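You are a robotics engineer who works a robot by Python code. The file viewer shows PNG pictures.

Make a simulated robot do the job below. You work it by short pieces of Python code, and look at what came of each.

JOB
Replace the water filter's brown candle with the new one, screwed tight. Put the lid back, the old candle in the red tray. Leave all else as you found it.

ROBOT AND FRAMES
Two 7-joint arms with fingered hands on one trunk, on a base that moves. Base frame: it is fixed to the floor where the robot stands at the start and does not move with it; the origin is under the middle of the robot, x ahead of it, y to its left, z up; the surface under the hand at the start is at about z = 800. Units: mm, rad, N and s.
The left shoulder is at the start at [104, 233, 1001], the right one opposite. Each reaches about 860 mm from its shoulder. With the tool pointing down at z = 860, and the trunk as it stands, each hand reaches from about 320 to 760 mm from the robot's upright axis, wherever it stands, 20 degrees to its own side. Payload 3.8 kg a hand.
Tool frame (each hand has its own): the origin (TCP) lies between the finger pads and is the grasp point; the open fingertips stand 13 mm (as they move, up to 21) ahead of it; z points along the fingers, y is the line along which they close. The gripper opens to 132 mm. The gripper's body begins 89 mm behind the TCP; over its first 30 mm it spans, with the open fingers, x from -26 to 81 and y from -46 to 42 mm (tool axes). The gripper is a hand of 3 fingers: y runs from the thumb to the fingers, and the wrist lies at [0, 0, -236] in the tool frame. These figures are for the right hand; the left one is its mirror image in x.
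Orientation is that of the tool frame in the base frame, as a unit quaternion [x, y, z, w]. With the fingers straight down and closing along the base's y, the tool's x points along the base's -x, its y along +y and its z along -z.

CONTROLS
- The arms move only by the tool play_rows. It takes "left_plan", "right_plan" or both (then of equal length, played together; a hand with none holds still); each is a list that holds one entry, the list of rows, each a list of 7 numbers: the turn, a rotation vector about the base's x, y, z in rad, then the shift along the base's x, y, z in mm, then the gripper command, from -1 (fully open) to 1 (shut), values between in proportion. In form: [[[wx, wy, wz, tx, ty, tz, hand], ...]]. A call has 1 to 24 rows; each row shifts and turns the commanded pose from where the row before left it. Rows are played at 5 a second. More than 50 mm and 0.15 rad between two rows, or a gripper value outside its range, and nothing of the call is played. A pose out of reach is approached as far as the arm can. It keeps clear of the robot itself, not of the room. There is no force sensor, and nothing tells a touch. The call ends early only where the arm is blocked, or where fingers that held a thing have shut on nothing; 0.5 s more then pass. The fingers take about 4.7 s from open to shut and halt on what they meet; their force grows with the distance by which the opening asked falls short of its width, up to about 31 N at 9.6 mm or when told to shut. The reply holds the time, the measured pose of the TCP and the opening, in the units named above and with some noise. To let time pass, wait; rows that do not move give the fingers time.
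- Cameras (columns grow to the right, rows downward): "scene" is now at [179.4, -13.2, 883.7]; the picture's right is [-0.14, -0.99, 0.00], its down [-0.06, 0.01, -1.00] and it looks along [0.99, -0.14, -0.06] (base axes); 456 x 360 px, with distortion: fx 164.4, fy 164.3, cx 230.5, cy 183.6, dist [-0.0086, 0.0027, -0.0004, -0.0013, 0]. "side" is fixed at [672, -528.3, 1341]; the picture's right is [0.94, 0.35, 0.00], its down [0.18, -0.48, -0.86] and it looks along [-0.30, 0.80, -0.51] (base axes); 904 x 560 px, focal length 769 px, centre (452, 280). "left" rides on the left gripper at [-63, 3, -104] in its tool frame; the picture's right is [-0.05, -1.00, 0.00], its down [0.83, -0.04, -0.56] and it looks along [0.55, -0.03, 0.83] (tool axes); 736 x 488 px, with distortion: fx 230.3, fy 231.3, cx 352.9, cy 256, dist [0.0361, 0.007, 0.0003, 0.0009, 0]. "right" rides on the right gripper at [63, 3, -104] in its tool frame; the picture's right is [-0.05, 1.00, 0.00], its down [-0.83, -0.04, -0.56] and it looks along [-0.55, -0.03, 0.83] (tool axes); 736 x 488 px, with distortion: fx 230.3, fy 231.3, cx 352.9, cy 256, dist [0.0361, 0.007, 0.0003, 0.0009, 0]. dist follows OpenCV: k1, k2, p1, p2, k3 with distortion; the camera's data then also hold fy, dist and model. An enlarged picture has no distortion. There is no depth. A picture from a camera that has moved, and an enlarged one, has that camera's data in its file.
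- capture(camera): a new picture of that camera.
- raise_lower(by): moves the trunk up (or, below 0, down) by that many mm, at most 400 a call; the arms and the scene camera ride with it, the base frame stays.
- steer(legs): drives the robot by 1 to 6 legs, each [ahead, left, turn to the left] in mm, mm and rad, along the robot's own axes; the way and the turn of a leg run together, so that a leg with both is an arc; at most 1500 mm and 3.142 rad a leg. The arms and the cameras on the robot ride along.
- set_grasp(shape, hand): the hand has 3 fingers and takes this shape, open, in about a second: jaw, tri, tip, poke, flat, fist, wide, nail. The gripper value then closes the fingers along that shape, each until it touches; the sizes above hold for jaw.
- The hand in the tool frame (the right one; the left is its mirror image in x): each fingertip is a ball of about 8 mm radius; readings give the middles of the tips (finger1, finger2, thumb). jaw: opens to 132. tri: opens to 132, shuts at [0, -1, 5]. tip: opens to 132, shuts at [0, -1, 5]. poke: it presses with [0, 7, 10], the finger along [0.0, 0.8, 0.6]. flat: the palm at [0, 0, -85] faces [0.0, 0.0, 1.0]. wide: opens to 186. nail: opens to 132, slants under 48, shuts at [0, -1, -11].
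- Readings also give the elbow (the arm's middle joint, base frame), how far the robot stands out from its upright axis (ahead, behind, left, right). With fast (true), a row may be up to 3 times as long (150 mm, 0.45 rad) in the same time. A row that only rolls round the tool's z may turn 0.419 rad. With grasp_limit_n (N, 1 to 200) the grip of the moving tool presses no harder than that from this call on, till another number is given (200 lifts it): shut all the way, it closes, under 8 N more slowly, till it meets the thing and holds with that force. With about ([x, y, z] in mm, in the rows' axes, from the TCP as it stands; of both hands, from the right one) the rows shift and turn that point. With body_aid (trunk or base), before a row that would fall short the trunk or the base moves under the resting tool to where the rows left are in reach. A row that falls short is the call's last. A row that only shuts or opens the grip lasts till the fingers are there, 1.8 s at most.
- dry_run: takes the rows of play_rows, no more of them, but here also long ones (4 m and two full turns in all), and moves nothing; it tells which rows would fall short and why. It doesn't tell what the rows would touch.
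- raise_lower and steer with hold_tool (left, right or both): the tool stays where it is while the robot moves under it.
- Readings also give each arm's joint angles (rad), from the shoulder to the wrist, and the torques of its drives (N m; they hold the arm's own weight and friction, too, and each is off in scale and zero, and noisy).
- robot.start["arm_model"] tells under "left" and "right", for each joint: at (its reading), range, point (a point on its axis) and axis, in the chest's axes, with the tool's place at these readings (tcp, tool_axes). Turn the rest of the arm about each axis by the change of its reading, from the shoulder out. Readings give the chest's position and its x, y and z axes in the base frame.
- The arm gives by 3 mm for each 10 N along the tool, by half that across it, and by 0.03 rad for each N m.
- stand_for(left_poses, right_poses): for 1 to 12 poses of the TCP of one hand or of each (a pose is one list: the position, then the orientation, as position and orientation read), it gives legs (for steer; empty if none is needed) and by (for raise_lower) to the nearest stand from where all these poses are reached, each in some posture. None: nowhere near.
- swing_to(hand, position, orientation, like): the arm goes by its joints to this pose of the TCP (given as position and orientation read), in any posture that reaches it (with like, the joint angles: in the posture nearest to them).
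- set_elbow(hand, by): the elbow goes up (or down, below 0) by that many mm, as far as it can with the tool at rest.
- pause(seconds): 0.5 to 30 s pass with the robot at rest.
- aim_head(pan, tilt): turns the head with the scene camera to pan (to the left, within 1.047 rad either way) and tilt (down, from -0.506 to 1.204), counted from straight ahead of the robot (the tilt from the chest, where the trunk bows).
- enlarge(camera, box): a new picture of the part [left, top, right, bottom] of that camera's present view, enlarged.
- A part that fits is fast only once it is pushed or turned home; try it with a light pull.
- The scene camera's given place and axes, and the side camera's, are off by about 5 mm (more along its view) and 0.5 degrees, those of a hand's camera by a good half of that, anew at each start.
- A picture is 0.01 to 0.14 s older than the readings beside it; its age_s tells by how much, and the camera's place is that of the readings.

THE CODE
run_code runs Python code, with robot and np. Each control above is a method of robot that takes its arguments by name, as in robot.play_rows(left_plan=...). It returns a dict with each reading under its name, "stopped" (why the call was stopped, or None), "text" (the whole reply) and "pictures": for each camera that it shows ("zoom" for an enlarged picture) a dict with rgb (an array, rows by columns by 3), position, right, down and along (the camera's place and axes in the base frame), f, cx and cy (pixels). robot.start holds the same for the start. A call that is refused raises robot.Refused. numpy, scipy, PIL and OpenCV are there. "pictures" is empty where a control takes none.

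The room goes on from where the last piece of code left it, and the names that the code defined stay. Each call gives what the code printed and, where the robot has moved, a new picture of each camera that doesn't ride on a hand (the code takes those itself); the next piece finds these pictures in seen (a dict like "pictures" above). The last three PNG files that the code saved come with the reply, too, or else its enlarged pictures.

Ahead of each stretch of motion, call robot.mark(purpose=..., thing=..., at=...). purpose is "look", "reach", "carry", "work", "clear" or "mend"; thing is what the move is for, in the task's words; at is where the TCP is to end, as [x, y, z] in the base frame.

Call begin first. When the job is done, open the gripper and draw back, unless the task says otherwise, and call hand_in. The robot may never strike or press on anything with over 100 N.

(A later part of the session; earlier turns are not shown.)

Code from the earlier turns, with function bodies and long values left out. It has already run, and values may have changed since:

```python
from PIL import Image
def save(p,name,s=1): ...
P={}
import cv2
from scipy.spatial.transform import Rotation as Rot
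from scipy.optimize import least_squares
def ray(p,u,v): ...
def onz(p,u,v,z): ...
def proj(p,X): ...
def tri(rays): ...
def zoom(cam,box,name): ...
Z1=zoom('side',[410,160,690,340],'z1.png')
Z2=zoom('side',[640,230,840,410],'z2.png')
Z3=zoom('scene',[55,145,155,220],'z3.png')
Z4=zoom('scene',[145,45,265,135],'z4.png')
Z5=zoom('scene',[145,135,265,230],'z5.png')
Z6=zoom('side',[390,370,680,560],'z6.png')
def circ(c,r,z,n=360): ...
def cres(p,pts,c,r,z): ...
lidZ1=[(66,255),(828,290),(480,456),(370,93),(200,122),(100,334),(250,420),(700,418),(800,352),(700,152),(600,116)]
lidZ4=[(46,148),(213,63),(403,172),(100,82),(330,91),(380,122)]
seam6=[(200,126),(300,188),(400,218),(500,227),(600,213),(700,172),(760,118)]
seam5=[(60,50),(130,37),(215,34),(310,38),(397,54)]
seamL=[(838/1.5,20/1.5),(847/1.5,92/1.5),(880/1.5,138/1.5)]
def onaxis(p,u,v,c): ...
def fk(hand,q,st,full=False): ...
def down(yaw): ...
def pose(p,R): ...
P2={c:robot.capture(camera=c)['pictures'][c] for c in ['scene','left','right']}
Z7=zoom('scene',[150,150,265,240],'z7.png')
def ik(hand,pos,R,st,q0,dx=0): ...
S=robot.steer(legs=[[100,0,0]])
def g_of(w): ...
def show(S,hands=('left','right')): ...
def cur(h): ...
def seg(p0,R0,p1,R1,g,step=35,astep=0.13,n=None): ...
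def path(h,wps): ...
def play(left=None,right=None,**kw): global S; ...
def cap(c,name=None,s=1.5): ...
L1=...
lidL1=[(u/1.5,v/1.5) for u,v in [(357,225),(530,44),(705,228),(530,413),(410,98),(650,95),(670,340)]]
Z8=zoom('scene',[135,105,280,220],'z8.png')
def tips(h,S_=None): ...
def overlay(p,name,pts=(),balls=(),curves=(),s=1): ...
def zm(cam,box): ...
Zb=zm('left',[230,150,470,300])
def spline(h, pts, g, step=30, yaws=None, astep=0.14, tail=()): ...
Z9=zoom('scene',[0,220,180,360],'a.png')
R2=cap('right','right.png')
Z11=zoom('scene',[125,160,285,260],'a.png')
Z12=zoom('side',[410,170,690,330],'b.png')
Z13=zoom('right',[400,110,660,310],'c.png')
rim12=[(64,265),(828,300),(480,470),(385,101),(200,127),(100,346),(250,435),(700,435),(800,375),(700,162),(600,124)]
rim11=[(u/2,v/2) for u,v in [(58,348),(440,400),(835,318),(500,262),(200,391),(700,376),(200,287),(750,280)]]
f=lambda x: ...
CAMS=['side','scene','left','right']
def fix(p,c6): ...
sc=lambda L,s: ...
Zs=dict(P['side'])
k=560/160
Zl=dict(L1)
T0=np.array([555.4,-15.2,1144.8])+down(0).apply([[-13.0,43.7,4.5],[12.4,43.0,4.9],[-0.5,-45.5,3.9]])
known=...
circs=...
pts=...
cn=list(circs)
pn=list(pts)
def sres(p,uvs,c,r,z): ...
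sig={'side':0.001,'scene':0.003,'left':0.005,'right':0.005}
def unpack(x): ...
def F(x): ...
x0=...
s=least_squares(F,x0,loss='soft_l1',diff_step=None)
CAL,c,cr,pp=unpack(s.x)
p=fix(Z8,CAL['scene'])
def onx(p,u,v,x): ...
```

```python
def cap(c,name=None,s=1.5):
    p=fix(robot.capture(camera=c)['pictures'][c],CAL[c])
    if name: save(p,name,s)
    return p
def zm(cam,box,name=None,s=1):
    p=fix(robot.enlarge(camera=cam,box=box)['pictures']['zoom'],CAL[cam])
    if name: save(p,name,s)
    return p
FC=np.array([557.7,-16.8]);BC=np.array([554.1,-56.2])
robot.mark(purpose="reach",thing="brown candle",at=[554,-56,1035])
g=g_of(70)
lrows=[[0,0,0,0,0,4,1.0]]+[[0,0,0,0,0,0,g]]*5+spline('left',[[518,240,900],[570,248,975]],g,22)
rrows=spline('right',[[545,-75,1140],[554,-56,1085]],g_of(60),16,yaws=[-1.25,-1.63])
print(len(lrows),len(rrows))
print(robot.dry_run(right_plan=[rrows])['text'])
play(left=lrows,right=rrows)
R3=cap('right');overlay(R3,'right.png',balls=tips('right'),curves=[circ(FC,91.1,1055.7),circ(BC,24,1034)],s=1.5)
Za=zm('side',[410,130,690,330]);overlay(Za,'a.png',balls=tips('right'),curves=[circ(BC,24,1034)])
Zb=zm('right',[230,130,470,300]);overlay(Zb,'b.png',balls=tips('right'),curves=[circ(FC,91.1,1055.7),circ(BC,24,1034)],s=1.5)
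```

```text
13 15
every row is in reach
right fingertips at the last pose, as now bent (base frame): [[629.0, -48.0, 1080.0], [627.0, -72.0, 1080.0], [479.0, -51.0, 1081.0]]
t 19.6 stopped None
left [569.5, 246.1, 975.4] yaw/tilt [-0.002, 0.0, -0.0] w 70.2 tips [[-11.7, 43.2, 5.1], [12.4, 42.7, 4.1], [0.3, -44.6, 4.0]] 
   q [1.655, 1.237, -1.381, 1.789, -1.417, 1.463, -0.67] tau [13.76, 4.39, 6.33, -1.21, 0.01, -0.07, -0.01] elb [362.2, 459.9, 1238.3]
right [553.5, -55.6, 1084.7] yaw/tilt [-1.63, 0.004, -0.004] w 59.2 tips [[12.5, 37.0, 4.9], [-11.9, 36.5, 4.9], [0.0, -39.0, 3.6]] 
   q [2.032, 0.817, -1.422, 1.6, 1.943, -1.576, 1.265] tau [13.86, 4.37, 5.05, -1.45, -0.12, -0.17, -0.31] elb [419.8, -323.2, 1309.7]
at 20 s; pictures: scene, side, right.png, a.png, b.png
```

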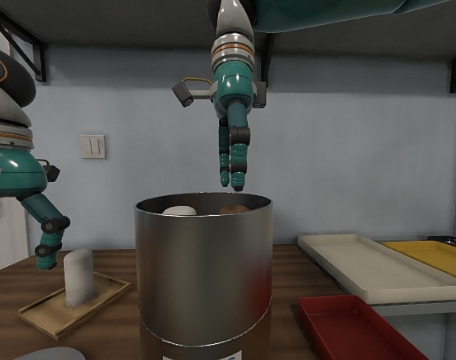

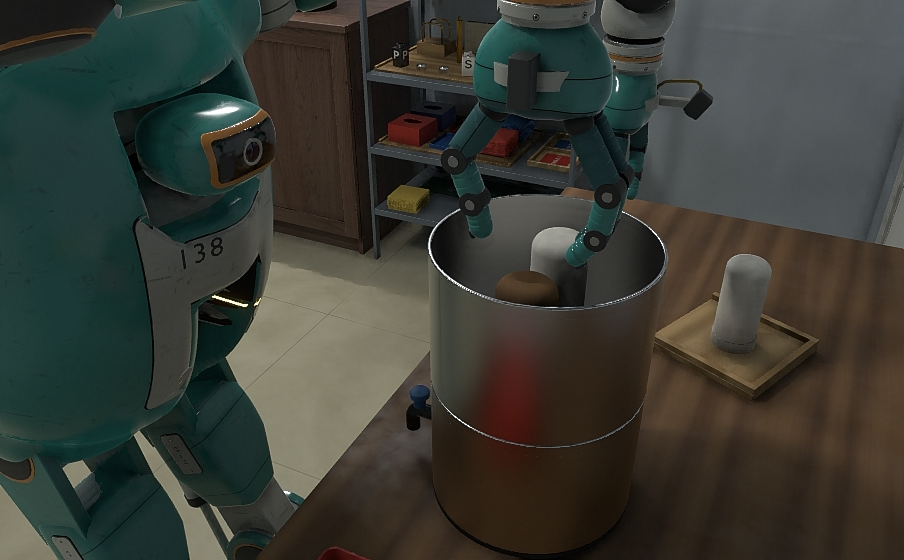

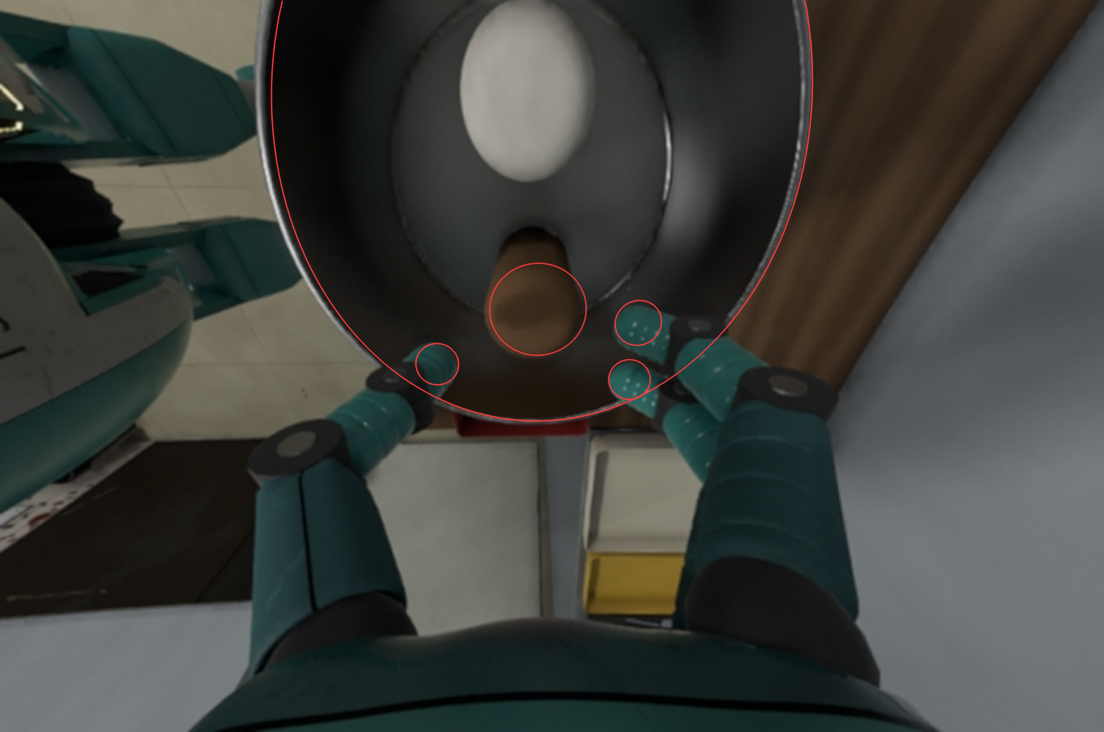

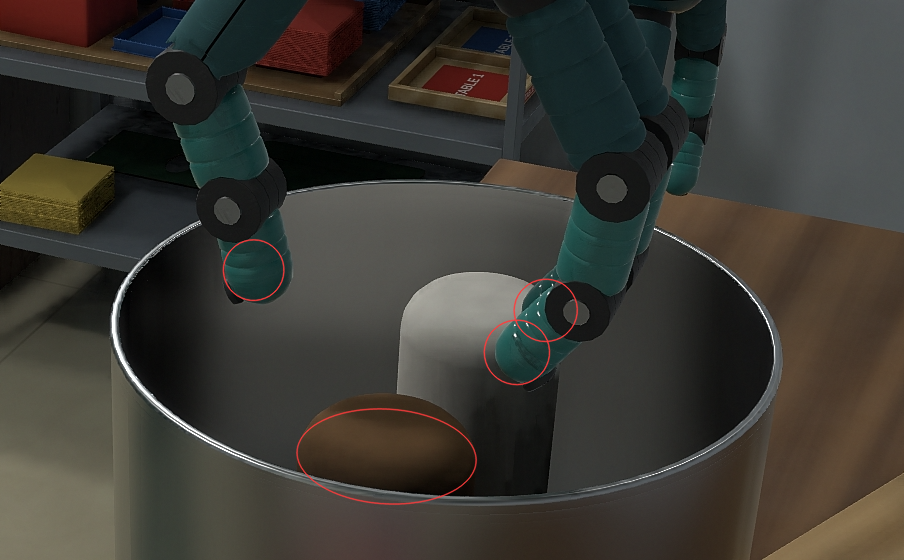

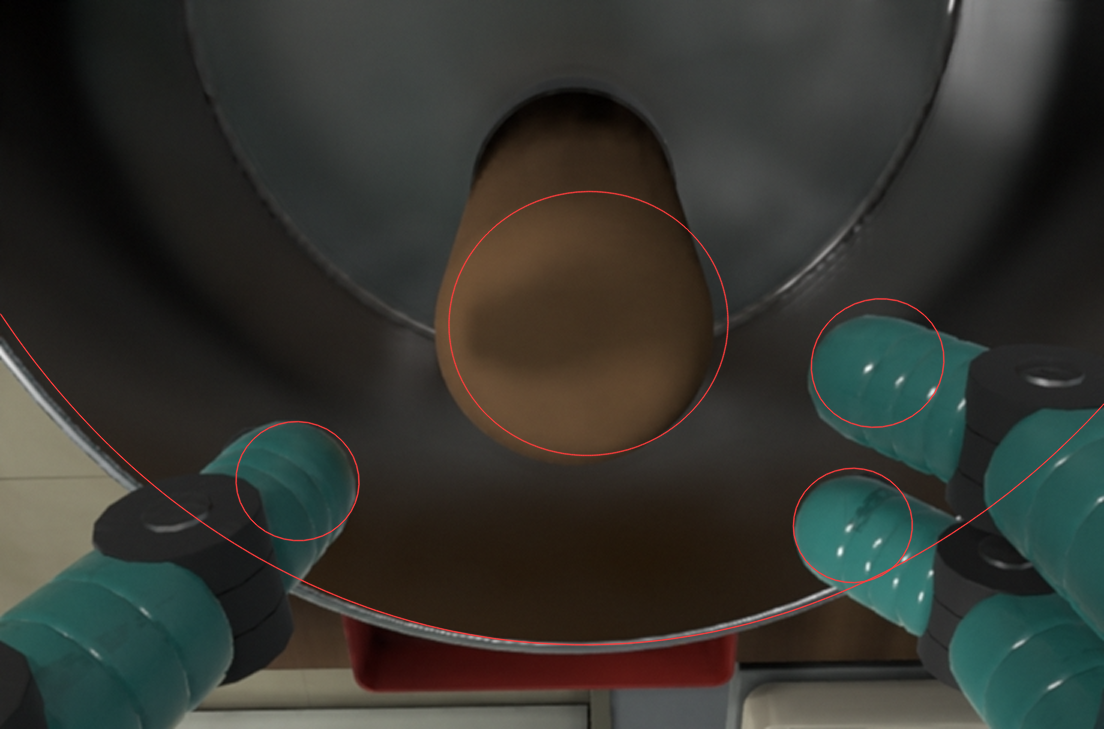

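```python
robot.mark(purpose="reach",thing="brown candle",at=[552.7,-56.2,1033])
REF=zm('side',[380,170,700,470])
play(right=path('right',[([552.7,-56.2,1033],None,g_of(60),13)])+[[0,0,0,0,0,0,1.0]],grasp_limit_n=200)
def centre(h):
    T=tips(h)[:,:2];A=2*(T[1:]-T[0]);b=(T[1:]**2).sum(1)-(T[0]**2).sum();c=np.linalg.solve(A,b);return c,np.linalg.norm(T[0]-c)
print(centre('right'))
Za=zm('side',[410,130,690,330]);overlay(Za,'a.png',balls=tips('right'),curves=[circ(BC,24,1034)])
Zb=zm('right',[230,130,470,300]);overlay(Zb,'b.png',balls=tips('right'),curves=[circ(FC,91.1,1055.7),circ(BC,24,1034)],s=1.5)
```

```text
t 22.1 stopped None
right [553.1, -55.9, 1031.8] yaw/tilt [-1.622, 0.002, -0.004] w 41.4 tips [[12.0, 26.5, 5.2], [-12.6, 27.4, 4.9], [-0.9, -29.8, 3.8]] 
   q [1.948, 0.806, -1.452, 1.658, 1.864, -1.494, 1.293] tau [15.14, 6.26, 6.03, -1.52, -0.42, -0.12, -0.17] elb [430.6, -328.3, 1284.6]
(array([552.94, -57.2 ]), np.float64(29.71865145588668))
at 22 s; pictures: scene, side, a.png, b.png
```

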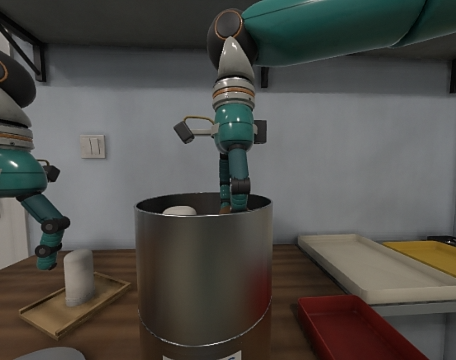

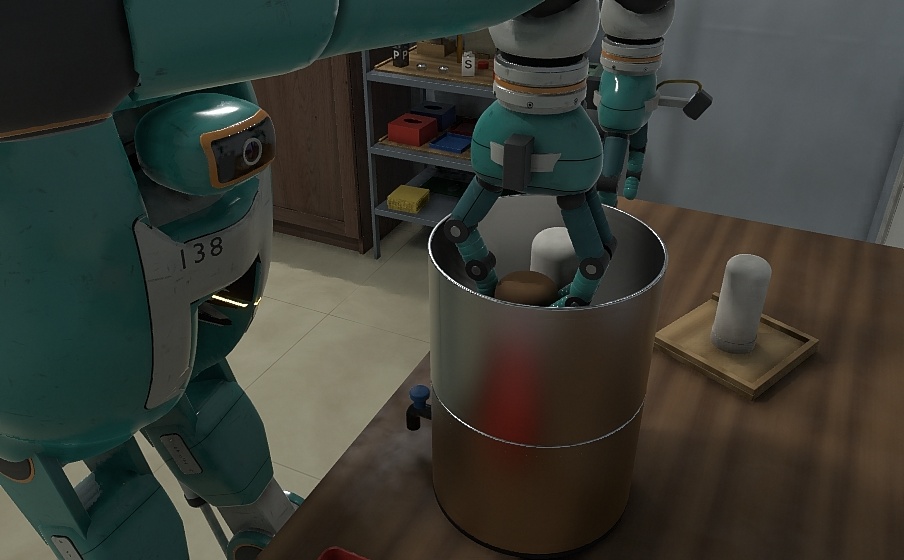

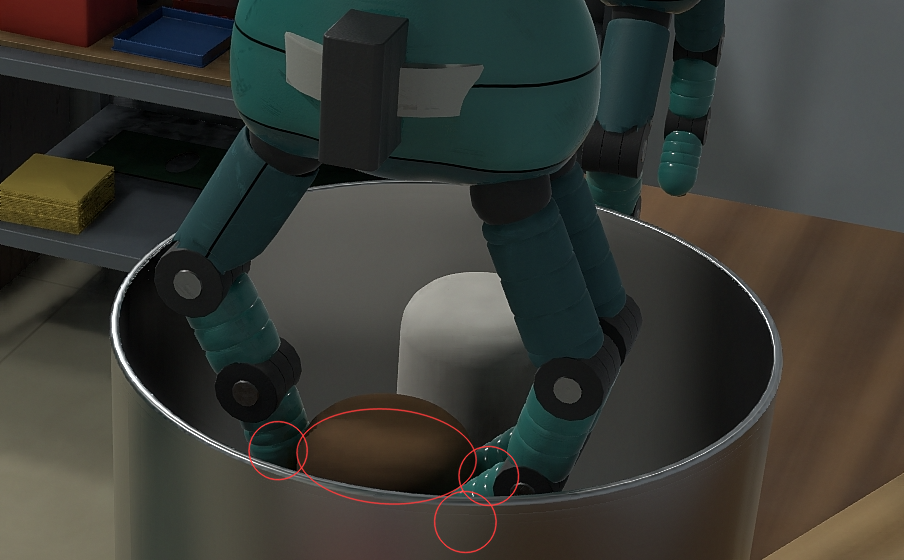

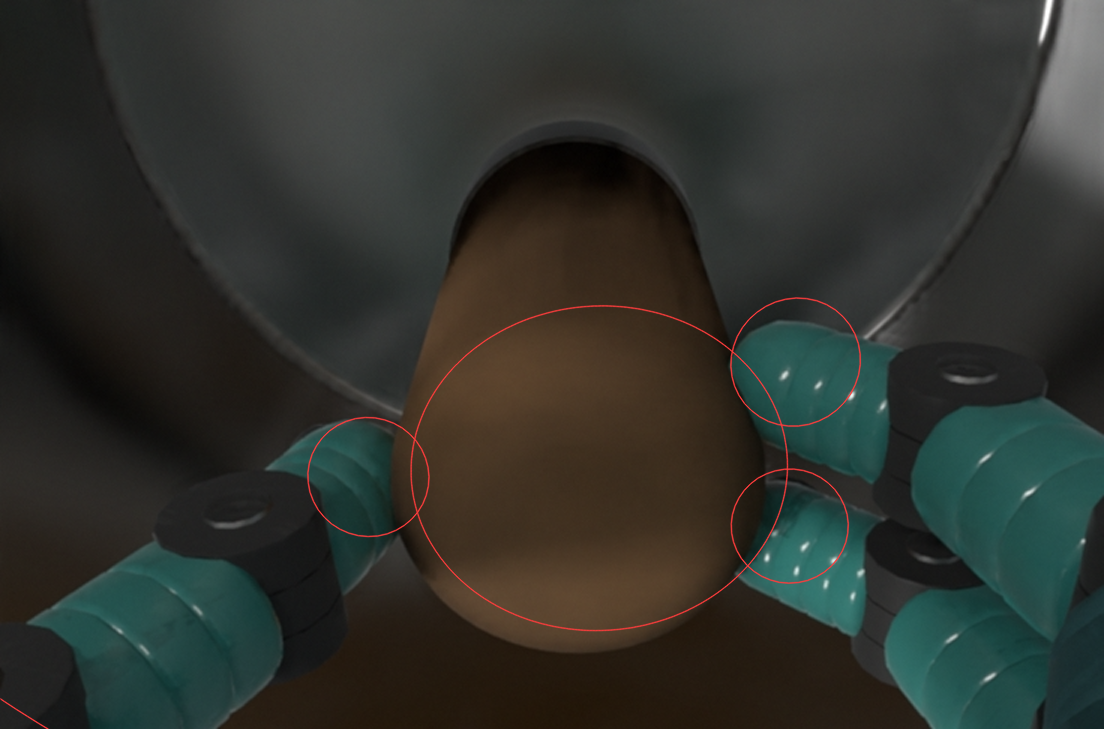

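```python
TAP0=zm('side',[390,370,470,440])
def tapshift():
    p=zm('side',[390,370,470,440]);out=[]
    for q in (TAP0,p):
        a=q['rgb'].astype(float);m=(a[...,2]>a[...,0]*1.5)&(a[...,2]>a[...,1]*1.2)&(a[...,2]>35)
        m=cv2.morphologyEx(m.astype(np.uint8),cv2.MORPH_OPEN,np.ones((5,5)))>0
        if m.sum()<50: return None
        v,u=np.nonzero(m);out.append(onz(q,u.mean(),v.mean(),862))
    return out[1]-out[0]
robot.mark(purpose="work",thing="brown candle",at=[553,-56,1032])
Rb=zm('right',[230,130,470,300])
play(right=[[0,0,0.08,0,0,0.05,1.0]]*3)
print(tapshift(),centre('right'))
Zb=zm('right',[230,130,470,300],'b.png',1.5)
```

```text
t 23.1 stopped None
right [554.3, -57.0, 1033.3] yaw/tilt [-1.397, -0.006, -0.005] w 41.2 tips [[12.0, 26.5, 5.2], [-12.6, 27.4, 4.9], [-0.9, -29.8, 3.8]] 
   q [1.941, 0.808, -1.443, 1.665, 1.85, -1.497, 1.073] tau [15.06, 4.29, 6.68, -0.64, 0.2, -0.51, -0.59] elb [428.1, -330.1, 1284.3]
[-0.07  0.18  0.  ] (array([554.47, -58.31]), np.float64(29.722014135731786))
at 23 s; pictures: scene, side, b.png
```

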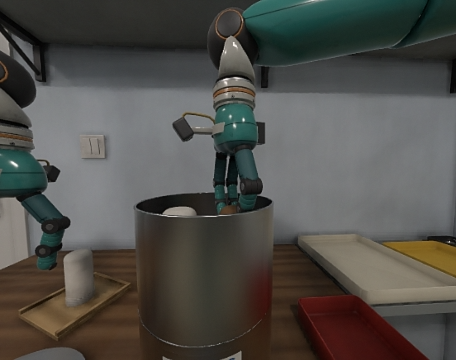

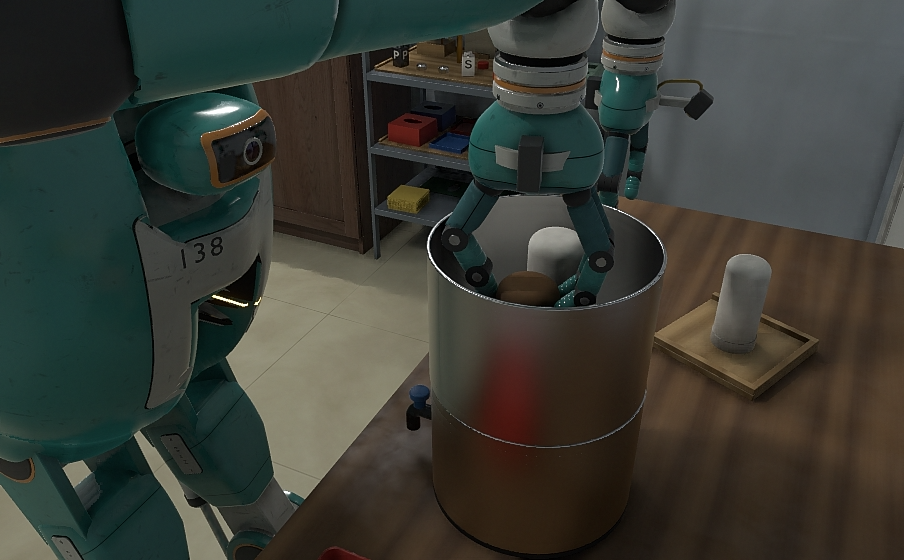

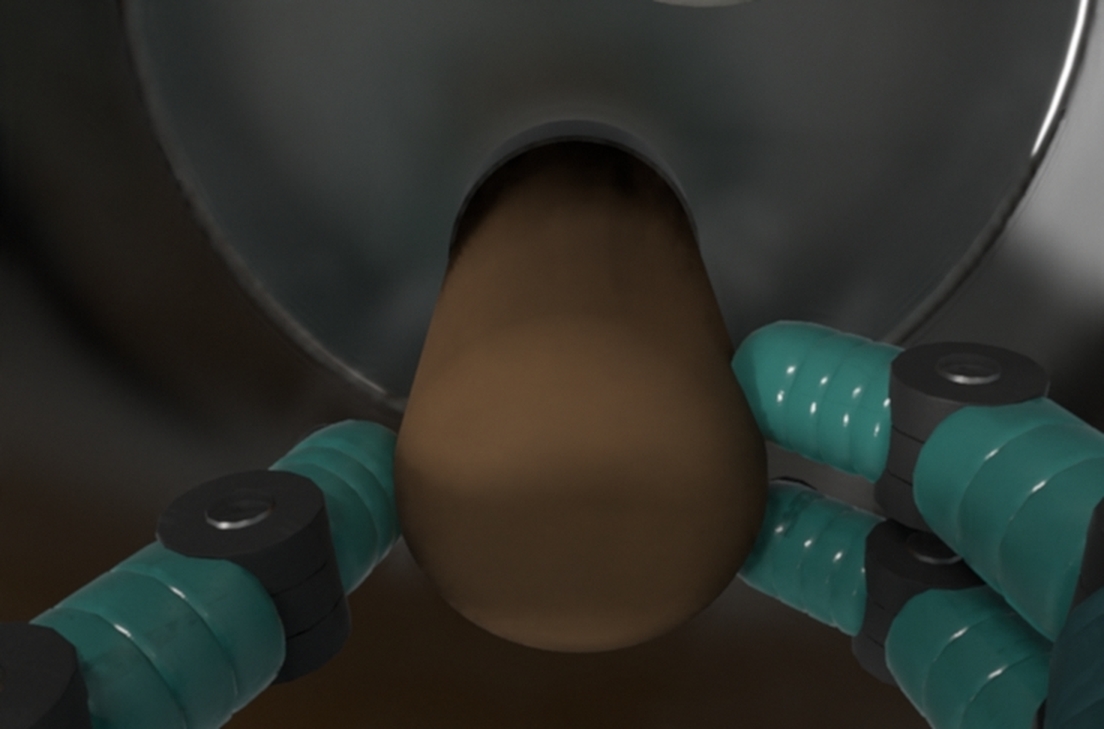

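```python
def enh(p,box,s=2,gain=600,s1=2,s2=18):
    a=np.log(p['rgb'].astype(np.float32).mean(2)+4)
    d=cv2.GaussianBlur(a,(0,0),s1)-cv2.GaussianBlur(a,(0,0),s2)
    l,t,r,b=box
    return cv2.resize(np.clip(128+gain*d[t:b,l:r],0,255).astype(np.uint8),None,fx=s,fy=s)
Image.fromarray(np.hstack([enh(q,(240,60,540,450),gain=1500,s2=12) for q in (Rb,Zb)])).save('a.png')
N=zm('side',[380,170,700,470])
Image.fromarray(np.dstack([REF['rgb'].mean(2),N['rgb'].mean(2),N['rgb'].mean(2)]).astype(np.uint8)).resize((1356,840)).save('b.png')
```

```text
at 23 s; pictures: a.png, b.png
```

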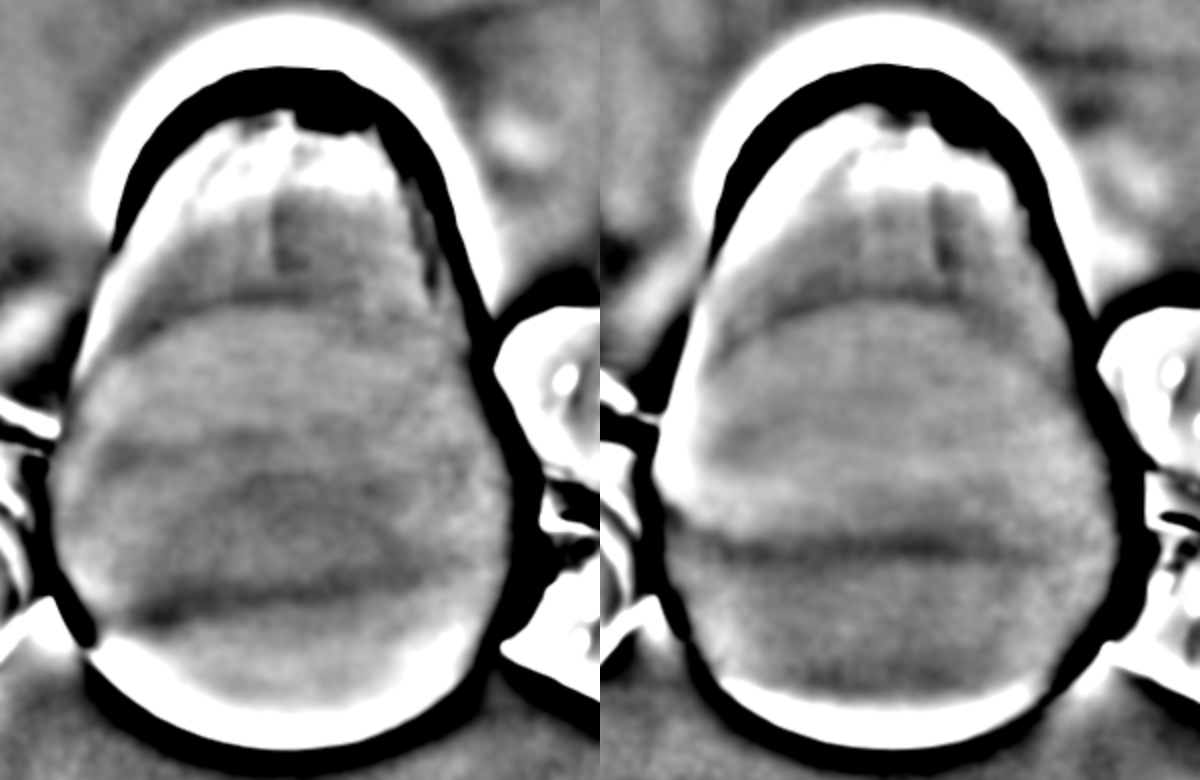

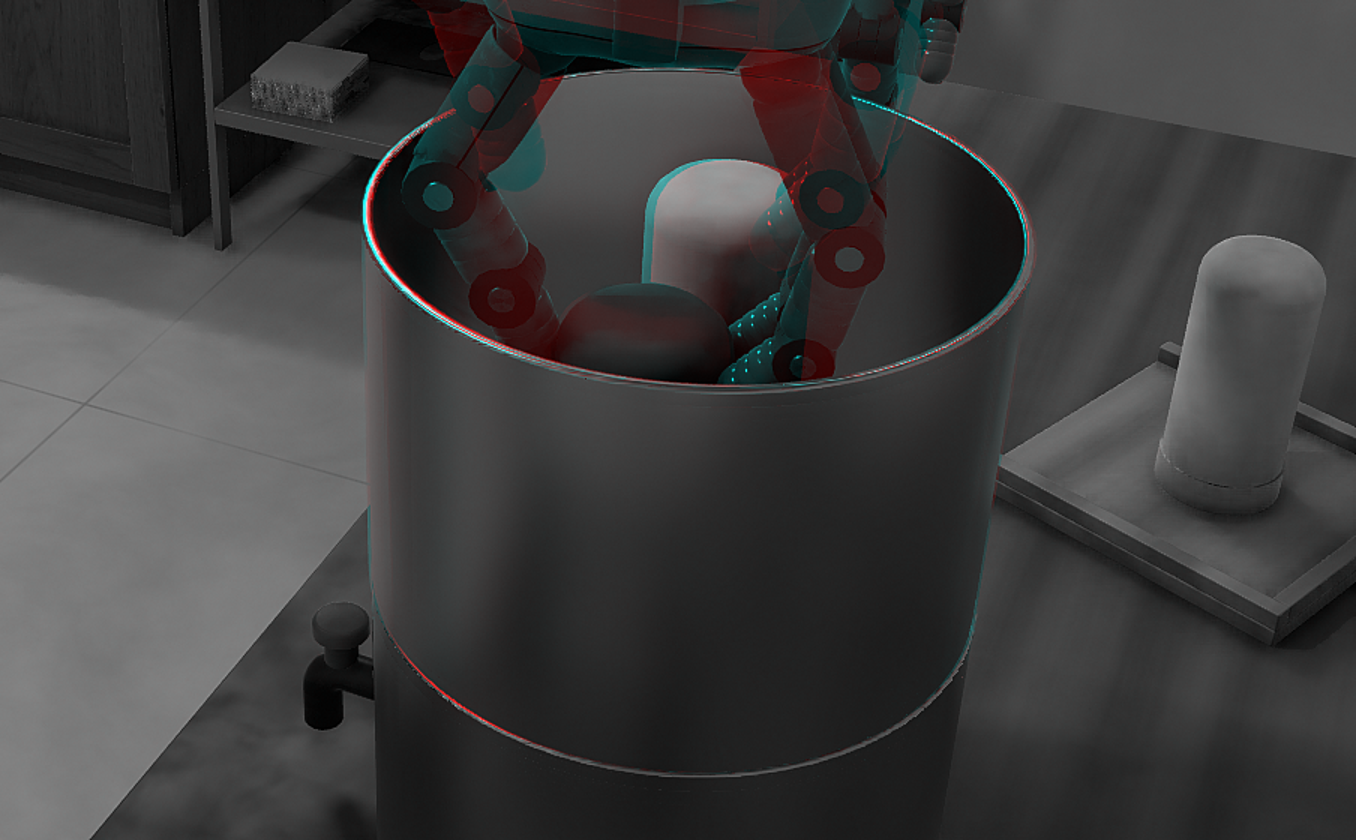

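```python
def avg(cam,box,n=8):
    ps=[zm(cam,box) for _ in range(n)];p=dict(ps[0]);p['rgb']=np.mean([q['rgb'].astype(np.float32) for q in ps],0);return p
A0=avg('right',[230,130,470,300])
play(right=[[0,0,0.12,0,0,0.08,1.0]]*4)
print(tapshift(),centre('right'))
A1=avg('right',[230,130,470,300])
Image.fromarray(np.hstack([enh(q,(240,60,540,450),gain=2000,s2=14) for q in (A0,A1)])).save('a.png')
def cmp(name='b.png'):
    N=zm('side',[380,170,700,470])
    Image.fromarray(np.dstack([REF['rgb'].mean(2),N['rgb'].mean(2),N['rgb'].mean(2)]).astype(np.uint8)).save(name)
cmp()
```

```text
t 24.2 stopped None
right [554.2, -57.1, 1033.5] yaw/tilt [-0.909, -0.007, -0.004] w 41.5 tips [[12.0, 26.5, 5.2], [-12.6, 27.4, 4.9], [-0.9, -29.8, 3.8]] 
   q [1.901, 0.806, -1.386, 1.669, 1.819, -1.534, 0.597] tau [16.1, 5.06, 7.52, -0.33, 0.41, -0.51, -0.35] elb [432.8, -329.9, 1275.3]
[-0.05  0.13  0.  ] (array([554.96, -58.19]), np.float64(29.721205009095137))
at 24 s; pictures: scene, side, a.png, b.png
```

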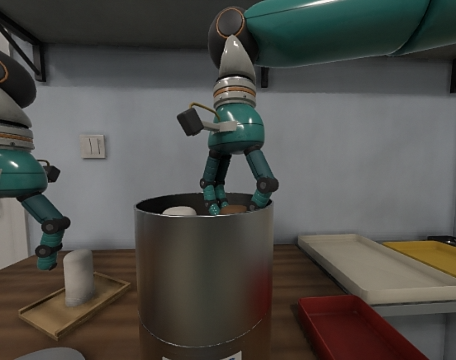

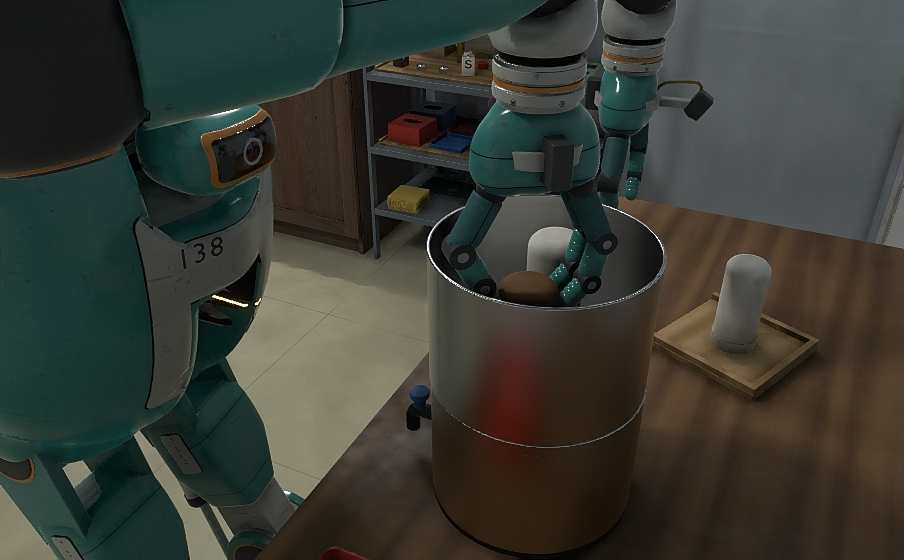

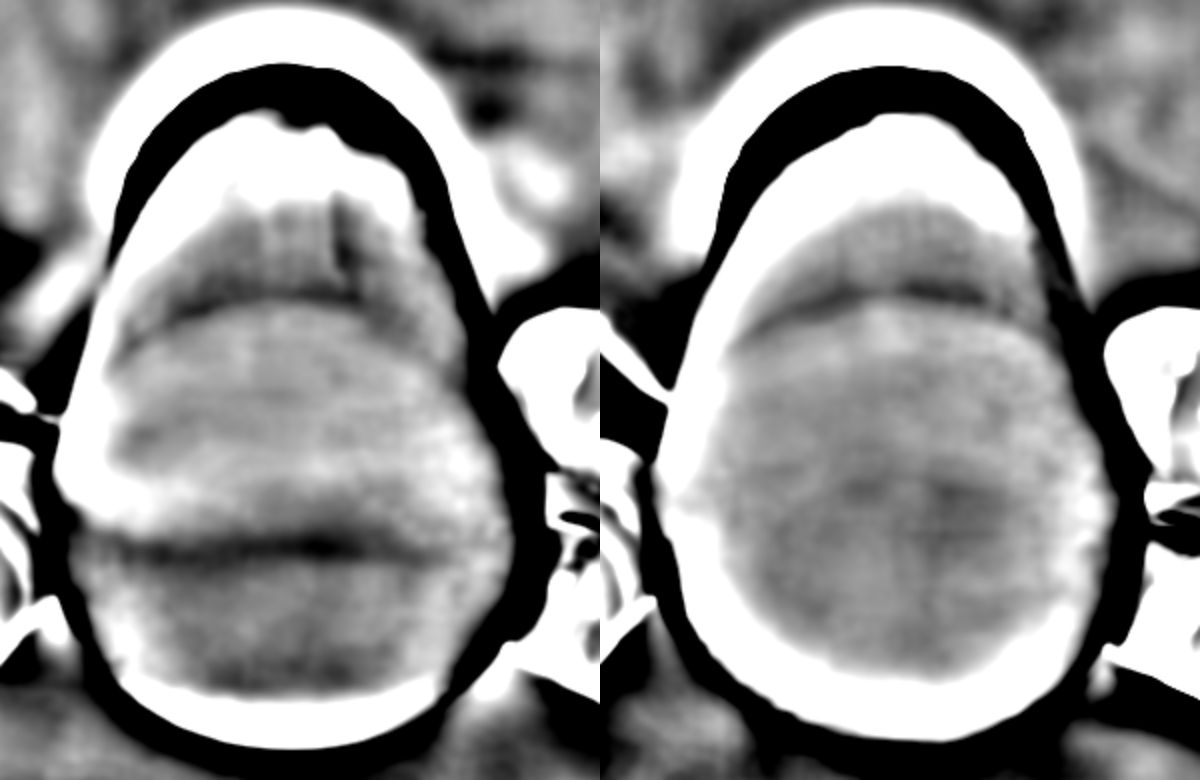

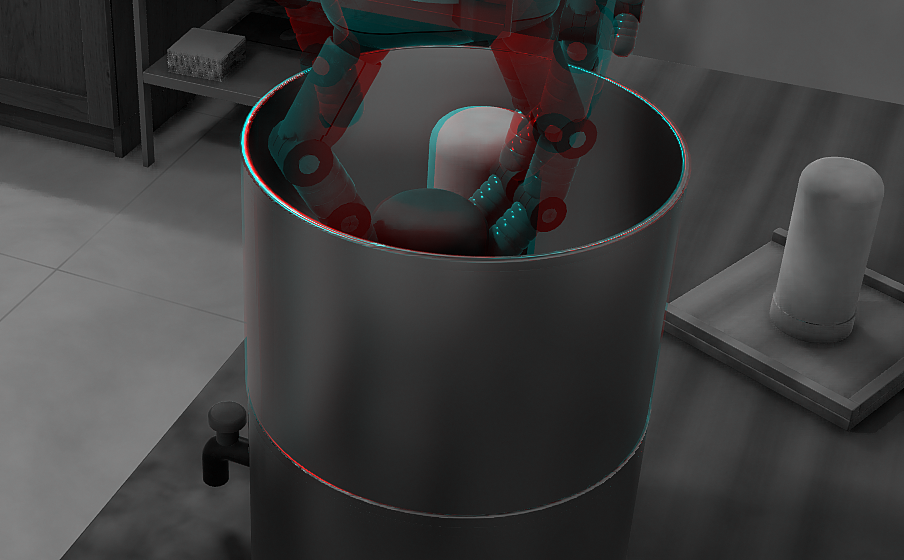

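```python
play(right=[[0,0,0.148,0,0,0.06,1.0]]*5)
Za=zm('scene',[170,150,290,240],'a.png',2)
if not S['stopped'] and np.linalg.norm(cur('right')[0][:2]-[554,-56.8])<2.5:
    play(right=[[0,0,0.148,0,0,0.06,1.0]]*11)
print(tapshift(),centre('right'))
cmp();R4=cap('right','right.png')
```

```text
t 25.6 stopped None
right [555.2, -57.0, 1033.8] yaw/tilt [-0.182, -0.006, -0.023] w 41.6 tips [[12.3, 25.9, 5.1], [-12.6, 27.4, 4.9], [-0.9, -29.8, 3.8]] 
   q [1.873, 0.785, -1.353, 1.653, 1.791, -1.573, -0.127] tau [13.84, 5.15, 6.23, 1.17, 1.2, -0.42, -0.62] elb [433.0, -323.8, 1265.2]
t 28.2 stopped None
right [555.2, -57.4, 1033.9] yaw/tilt [1.46, -0.003, -0.003] w 40.8 tips [[12.3, 25.9, 5.1], [-11.8, 26.0, 5.3], [0.0, -30.3, 3.5]] 
   q [1.791, 0.775, -1.234, 1.656, 1.733, -1.644, -1.758] tau [16.31, 4.29, 7.68, 0.59, 1.24, -0.75, -0.33] elb [441.5, -331.8, 1242.0]
[-7.21 -9.57  0.  ] (array([556.07, -57.65]), np.float64(29.413386053466294))
at 28 s; pictures: scene, side, a.png, b.png, right.png
```

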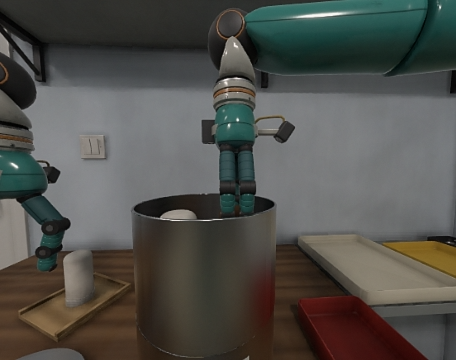

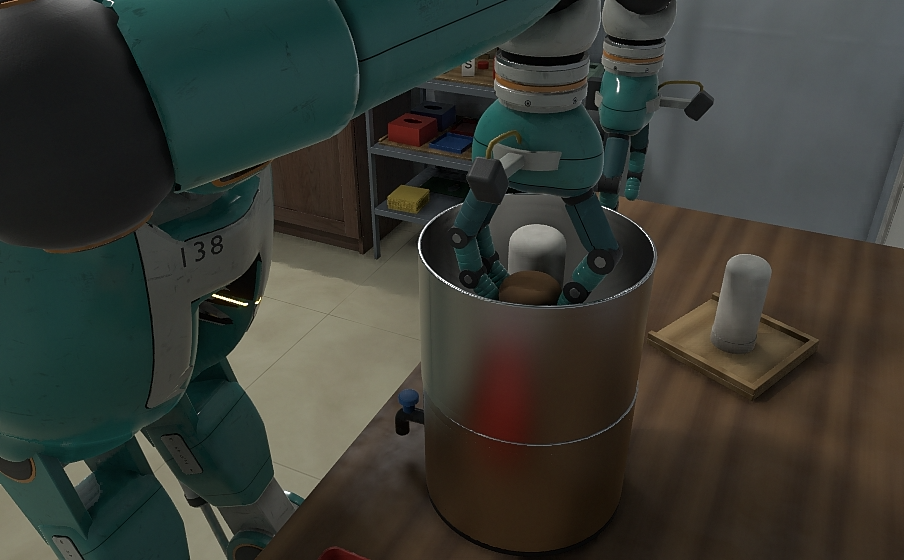

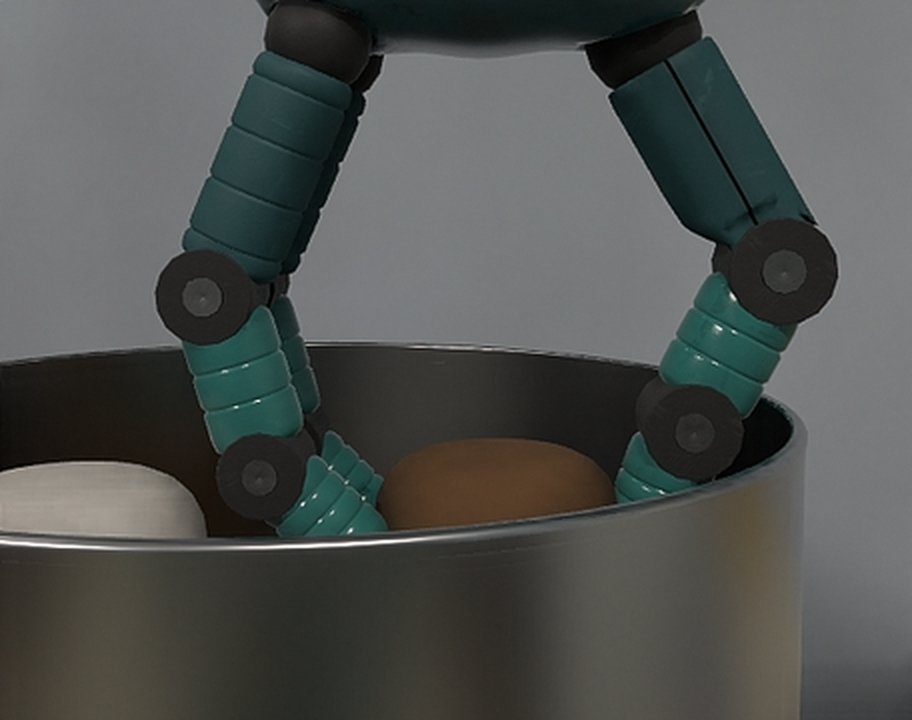

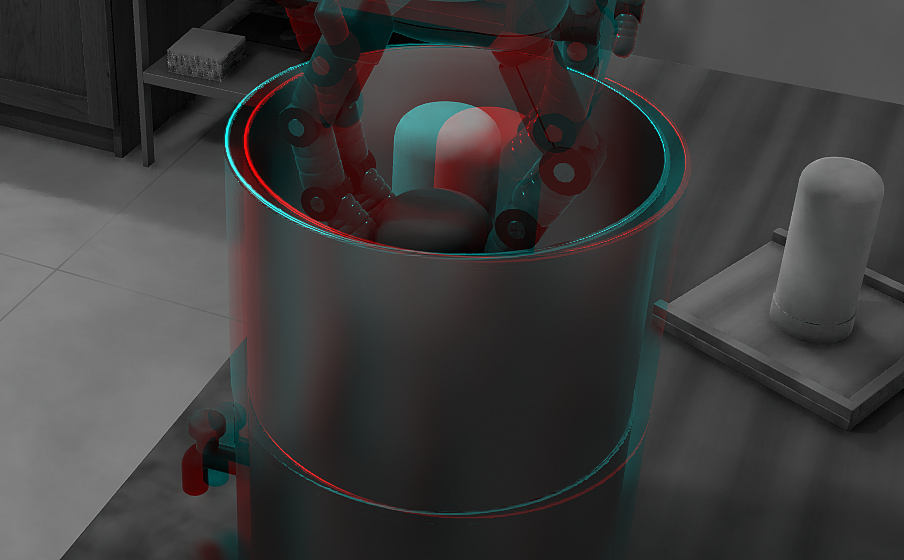

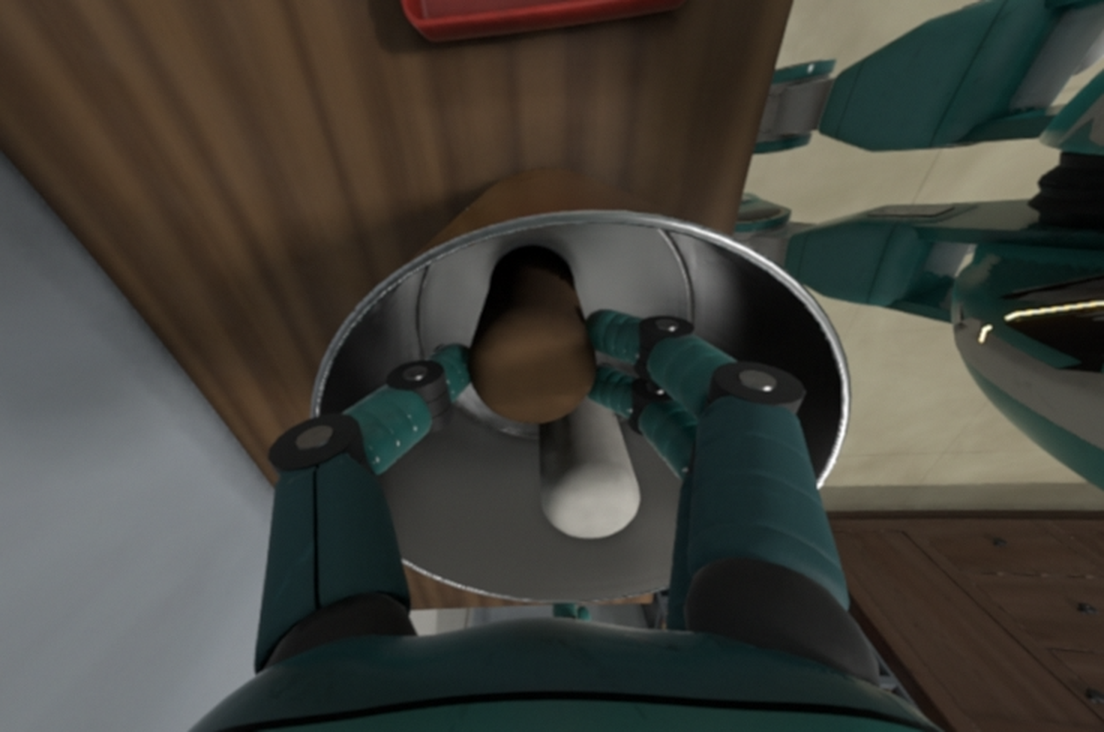

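```python
p=Za
for nm,uv,x in [('thumb kn outer',(743,433),537),('thumb link outer low',(752,413),546),('thumb link outer up',(797,328),545),('finger kn outer',(216,478),543),('finger kn bottom',(258,522),542),('white R edge',(205,520),557),('white top',(80,466),557),('brown top',(500,444),555),('brown L',(382,495),555),('brown R',(614,490),552),('rim inner',(793,425),536)]:
    print(nm,onx(p,uv[0]/2,uv[1]/2,x))
Zc=zm('scene',[125,160,285,260],'a.png',2)
Zd=zm('side',[400,170,680,330],'b.png')
Ze=zm('side',[390,370,680,560],'c.png')
```

```text
thumb kn outer [ 537.   -100.37 1051.39]
thumb link outer low [ 546.   -105.62 1053.39]
thumb link outer up [ 545.   -114.03 1069.75]
finger kn outer [ 543.     -4.44 1045.11]
finger kn bottom [ 542.    -11.75 1037.09]
white R edge [ 557.     -1.54 1033.94]
white top [ 557.     21.19 1045.12]
brown top [ 555.    -58.07 1047.1 ]
brown L [ 555.    -35.06 1037.95]
brown R [ 552.    -80.06 1037.94]
rim inner [ 536.   -109.61 1052.79]
at 28 s; pictures: a.png, b.png, c.png
```

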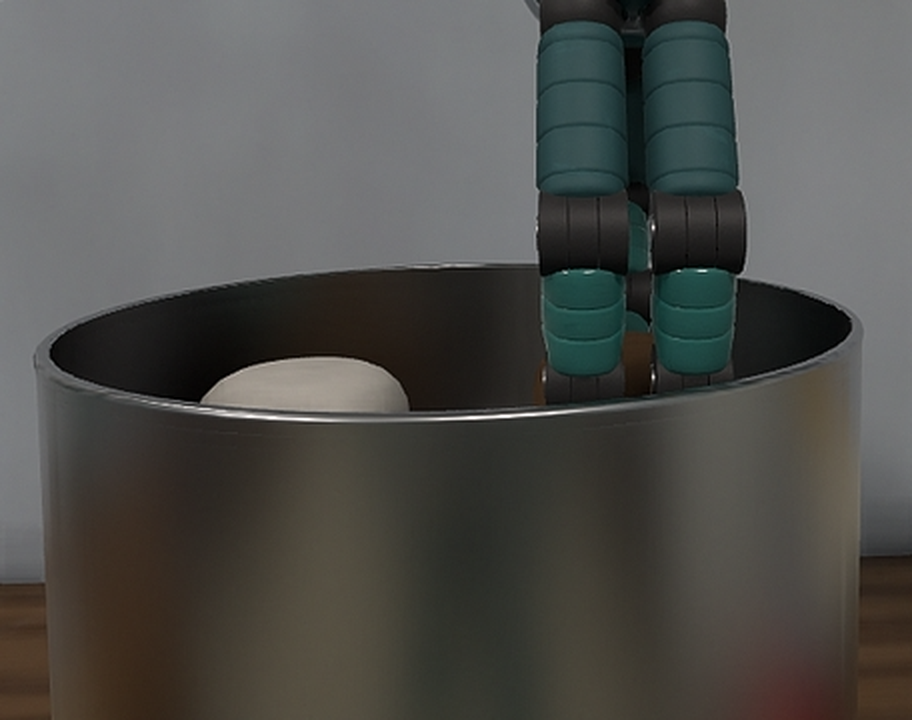

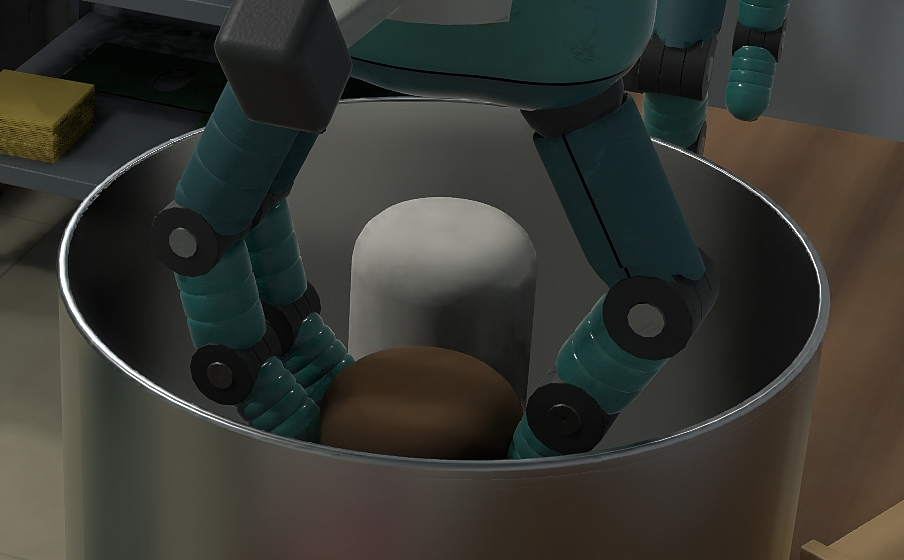

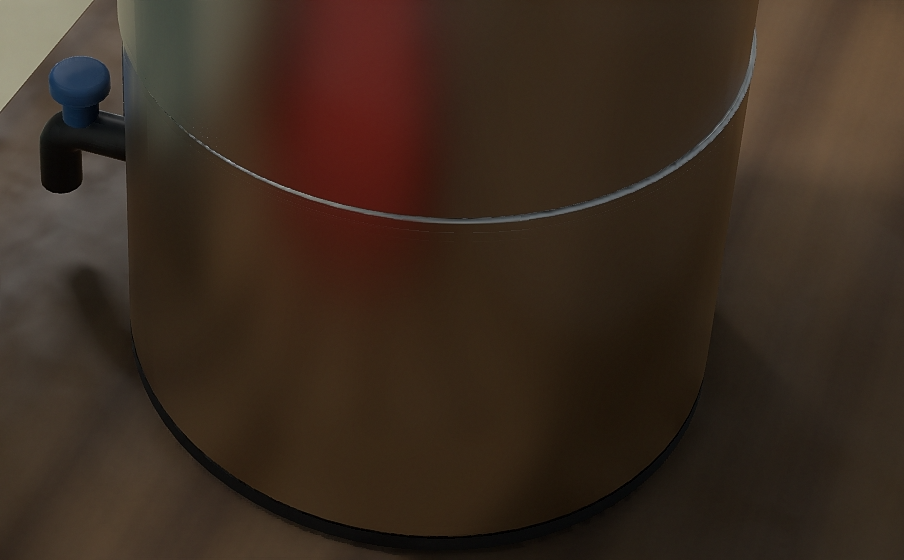

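```python
robot.mark(purpose="reach",thing="brown candle",at=[555,-57.5,1038])
g=g_of(60)
play(right=[[0,0,0,0,0,0,g],[0,0,-0.1,0,0,20,g],[0,0,-0.148,0,0,22,g]]+[[0,0,-0.375,0,0,0,g]]*7)
def rimfit(p,c0,z=1055.7,r=91.15):
    # fit the bright rim bead in a side-camera picture
    a=cv2.GaussianBlur(p['rgb'].astype(np.float32).mean(2),(0,0),1.5);a=a-cv2.GaussianBlur(a,(0,0),6)
    best=(-1e9,None)
    for dx in np.arange(-12,12.1,.5):
        for dy in np.arange(-12,12.1,.5):
            uv=proj(p,circ(np.array(c0)+[dx,dy],r,z,240)).astype(np.float32)
            v=np.clip(cv2.remap(a,uv[None,:,0],uv[None,:,1],cv2.INTER_LINEAR),-15,15).mean()
            if v>best[0]: best=(v,np.array(c0)+[dx,dy])
    return best
print('ref',rimfit(REF,FC))
Zd=zm('side',[400,150,680,330]);v,FC2=rimfit(Zd,[551,-18]);print(v,FC2,tapshift())
BC=np.array([555.2,-57.5])
overlay(Zd,'a.png',curves=[circ(BC,23.7,1036),circ(FC2,91.15,1055.7)])
Zb=zm('right',[230,130,470,300]);overlay(Zb,'b.png',balls=tips('right'),curves=[circ(FC2,91.1,1055.7),circ(BC,24,1035)],s=1.5)
Zc=zm('scene',[125,160,285,260],'c.png',2)
```

```text
t 31.5 stopped None
right [553.8, -57.6, 1078.3] yaw/tilt [-1.421, 0.001, -0.004] w 60.2 tips [[11.8, 38.4, 4.9], [-12.1, 37.4, 5.0], [1.0, -38.9, 4.9]] 
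   q [2.04, 0.822, -1.457, 1.613, 1.948, -1.545, 1.054] tau [14.38, 4.53, 5.11, -1.67, -0.03, -0.33, -0.27] elb [424.1, -322.2, 1312.4]
ref (np.float32(12.338566), array([557.7, -17.8]))
12.439302 [549.  -17.5] [-7.21 -9.56  0.  ]
at 31 s; pictures: scene, side, a.png, b.png, c.png
```

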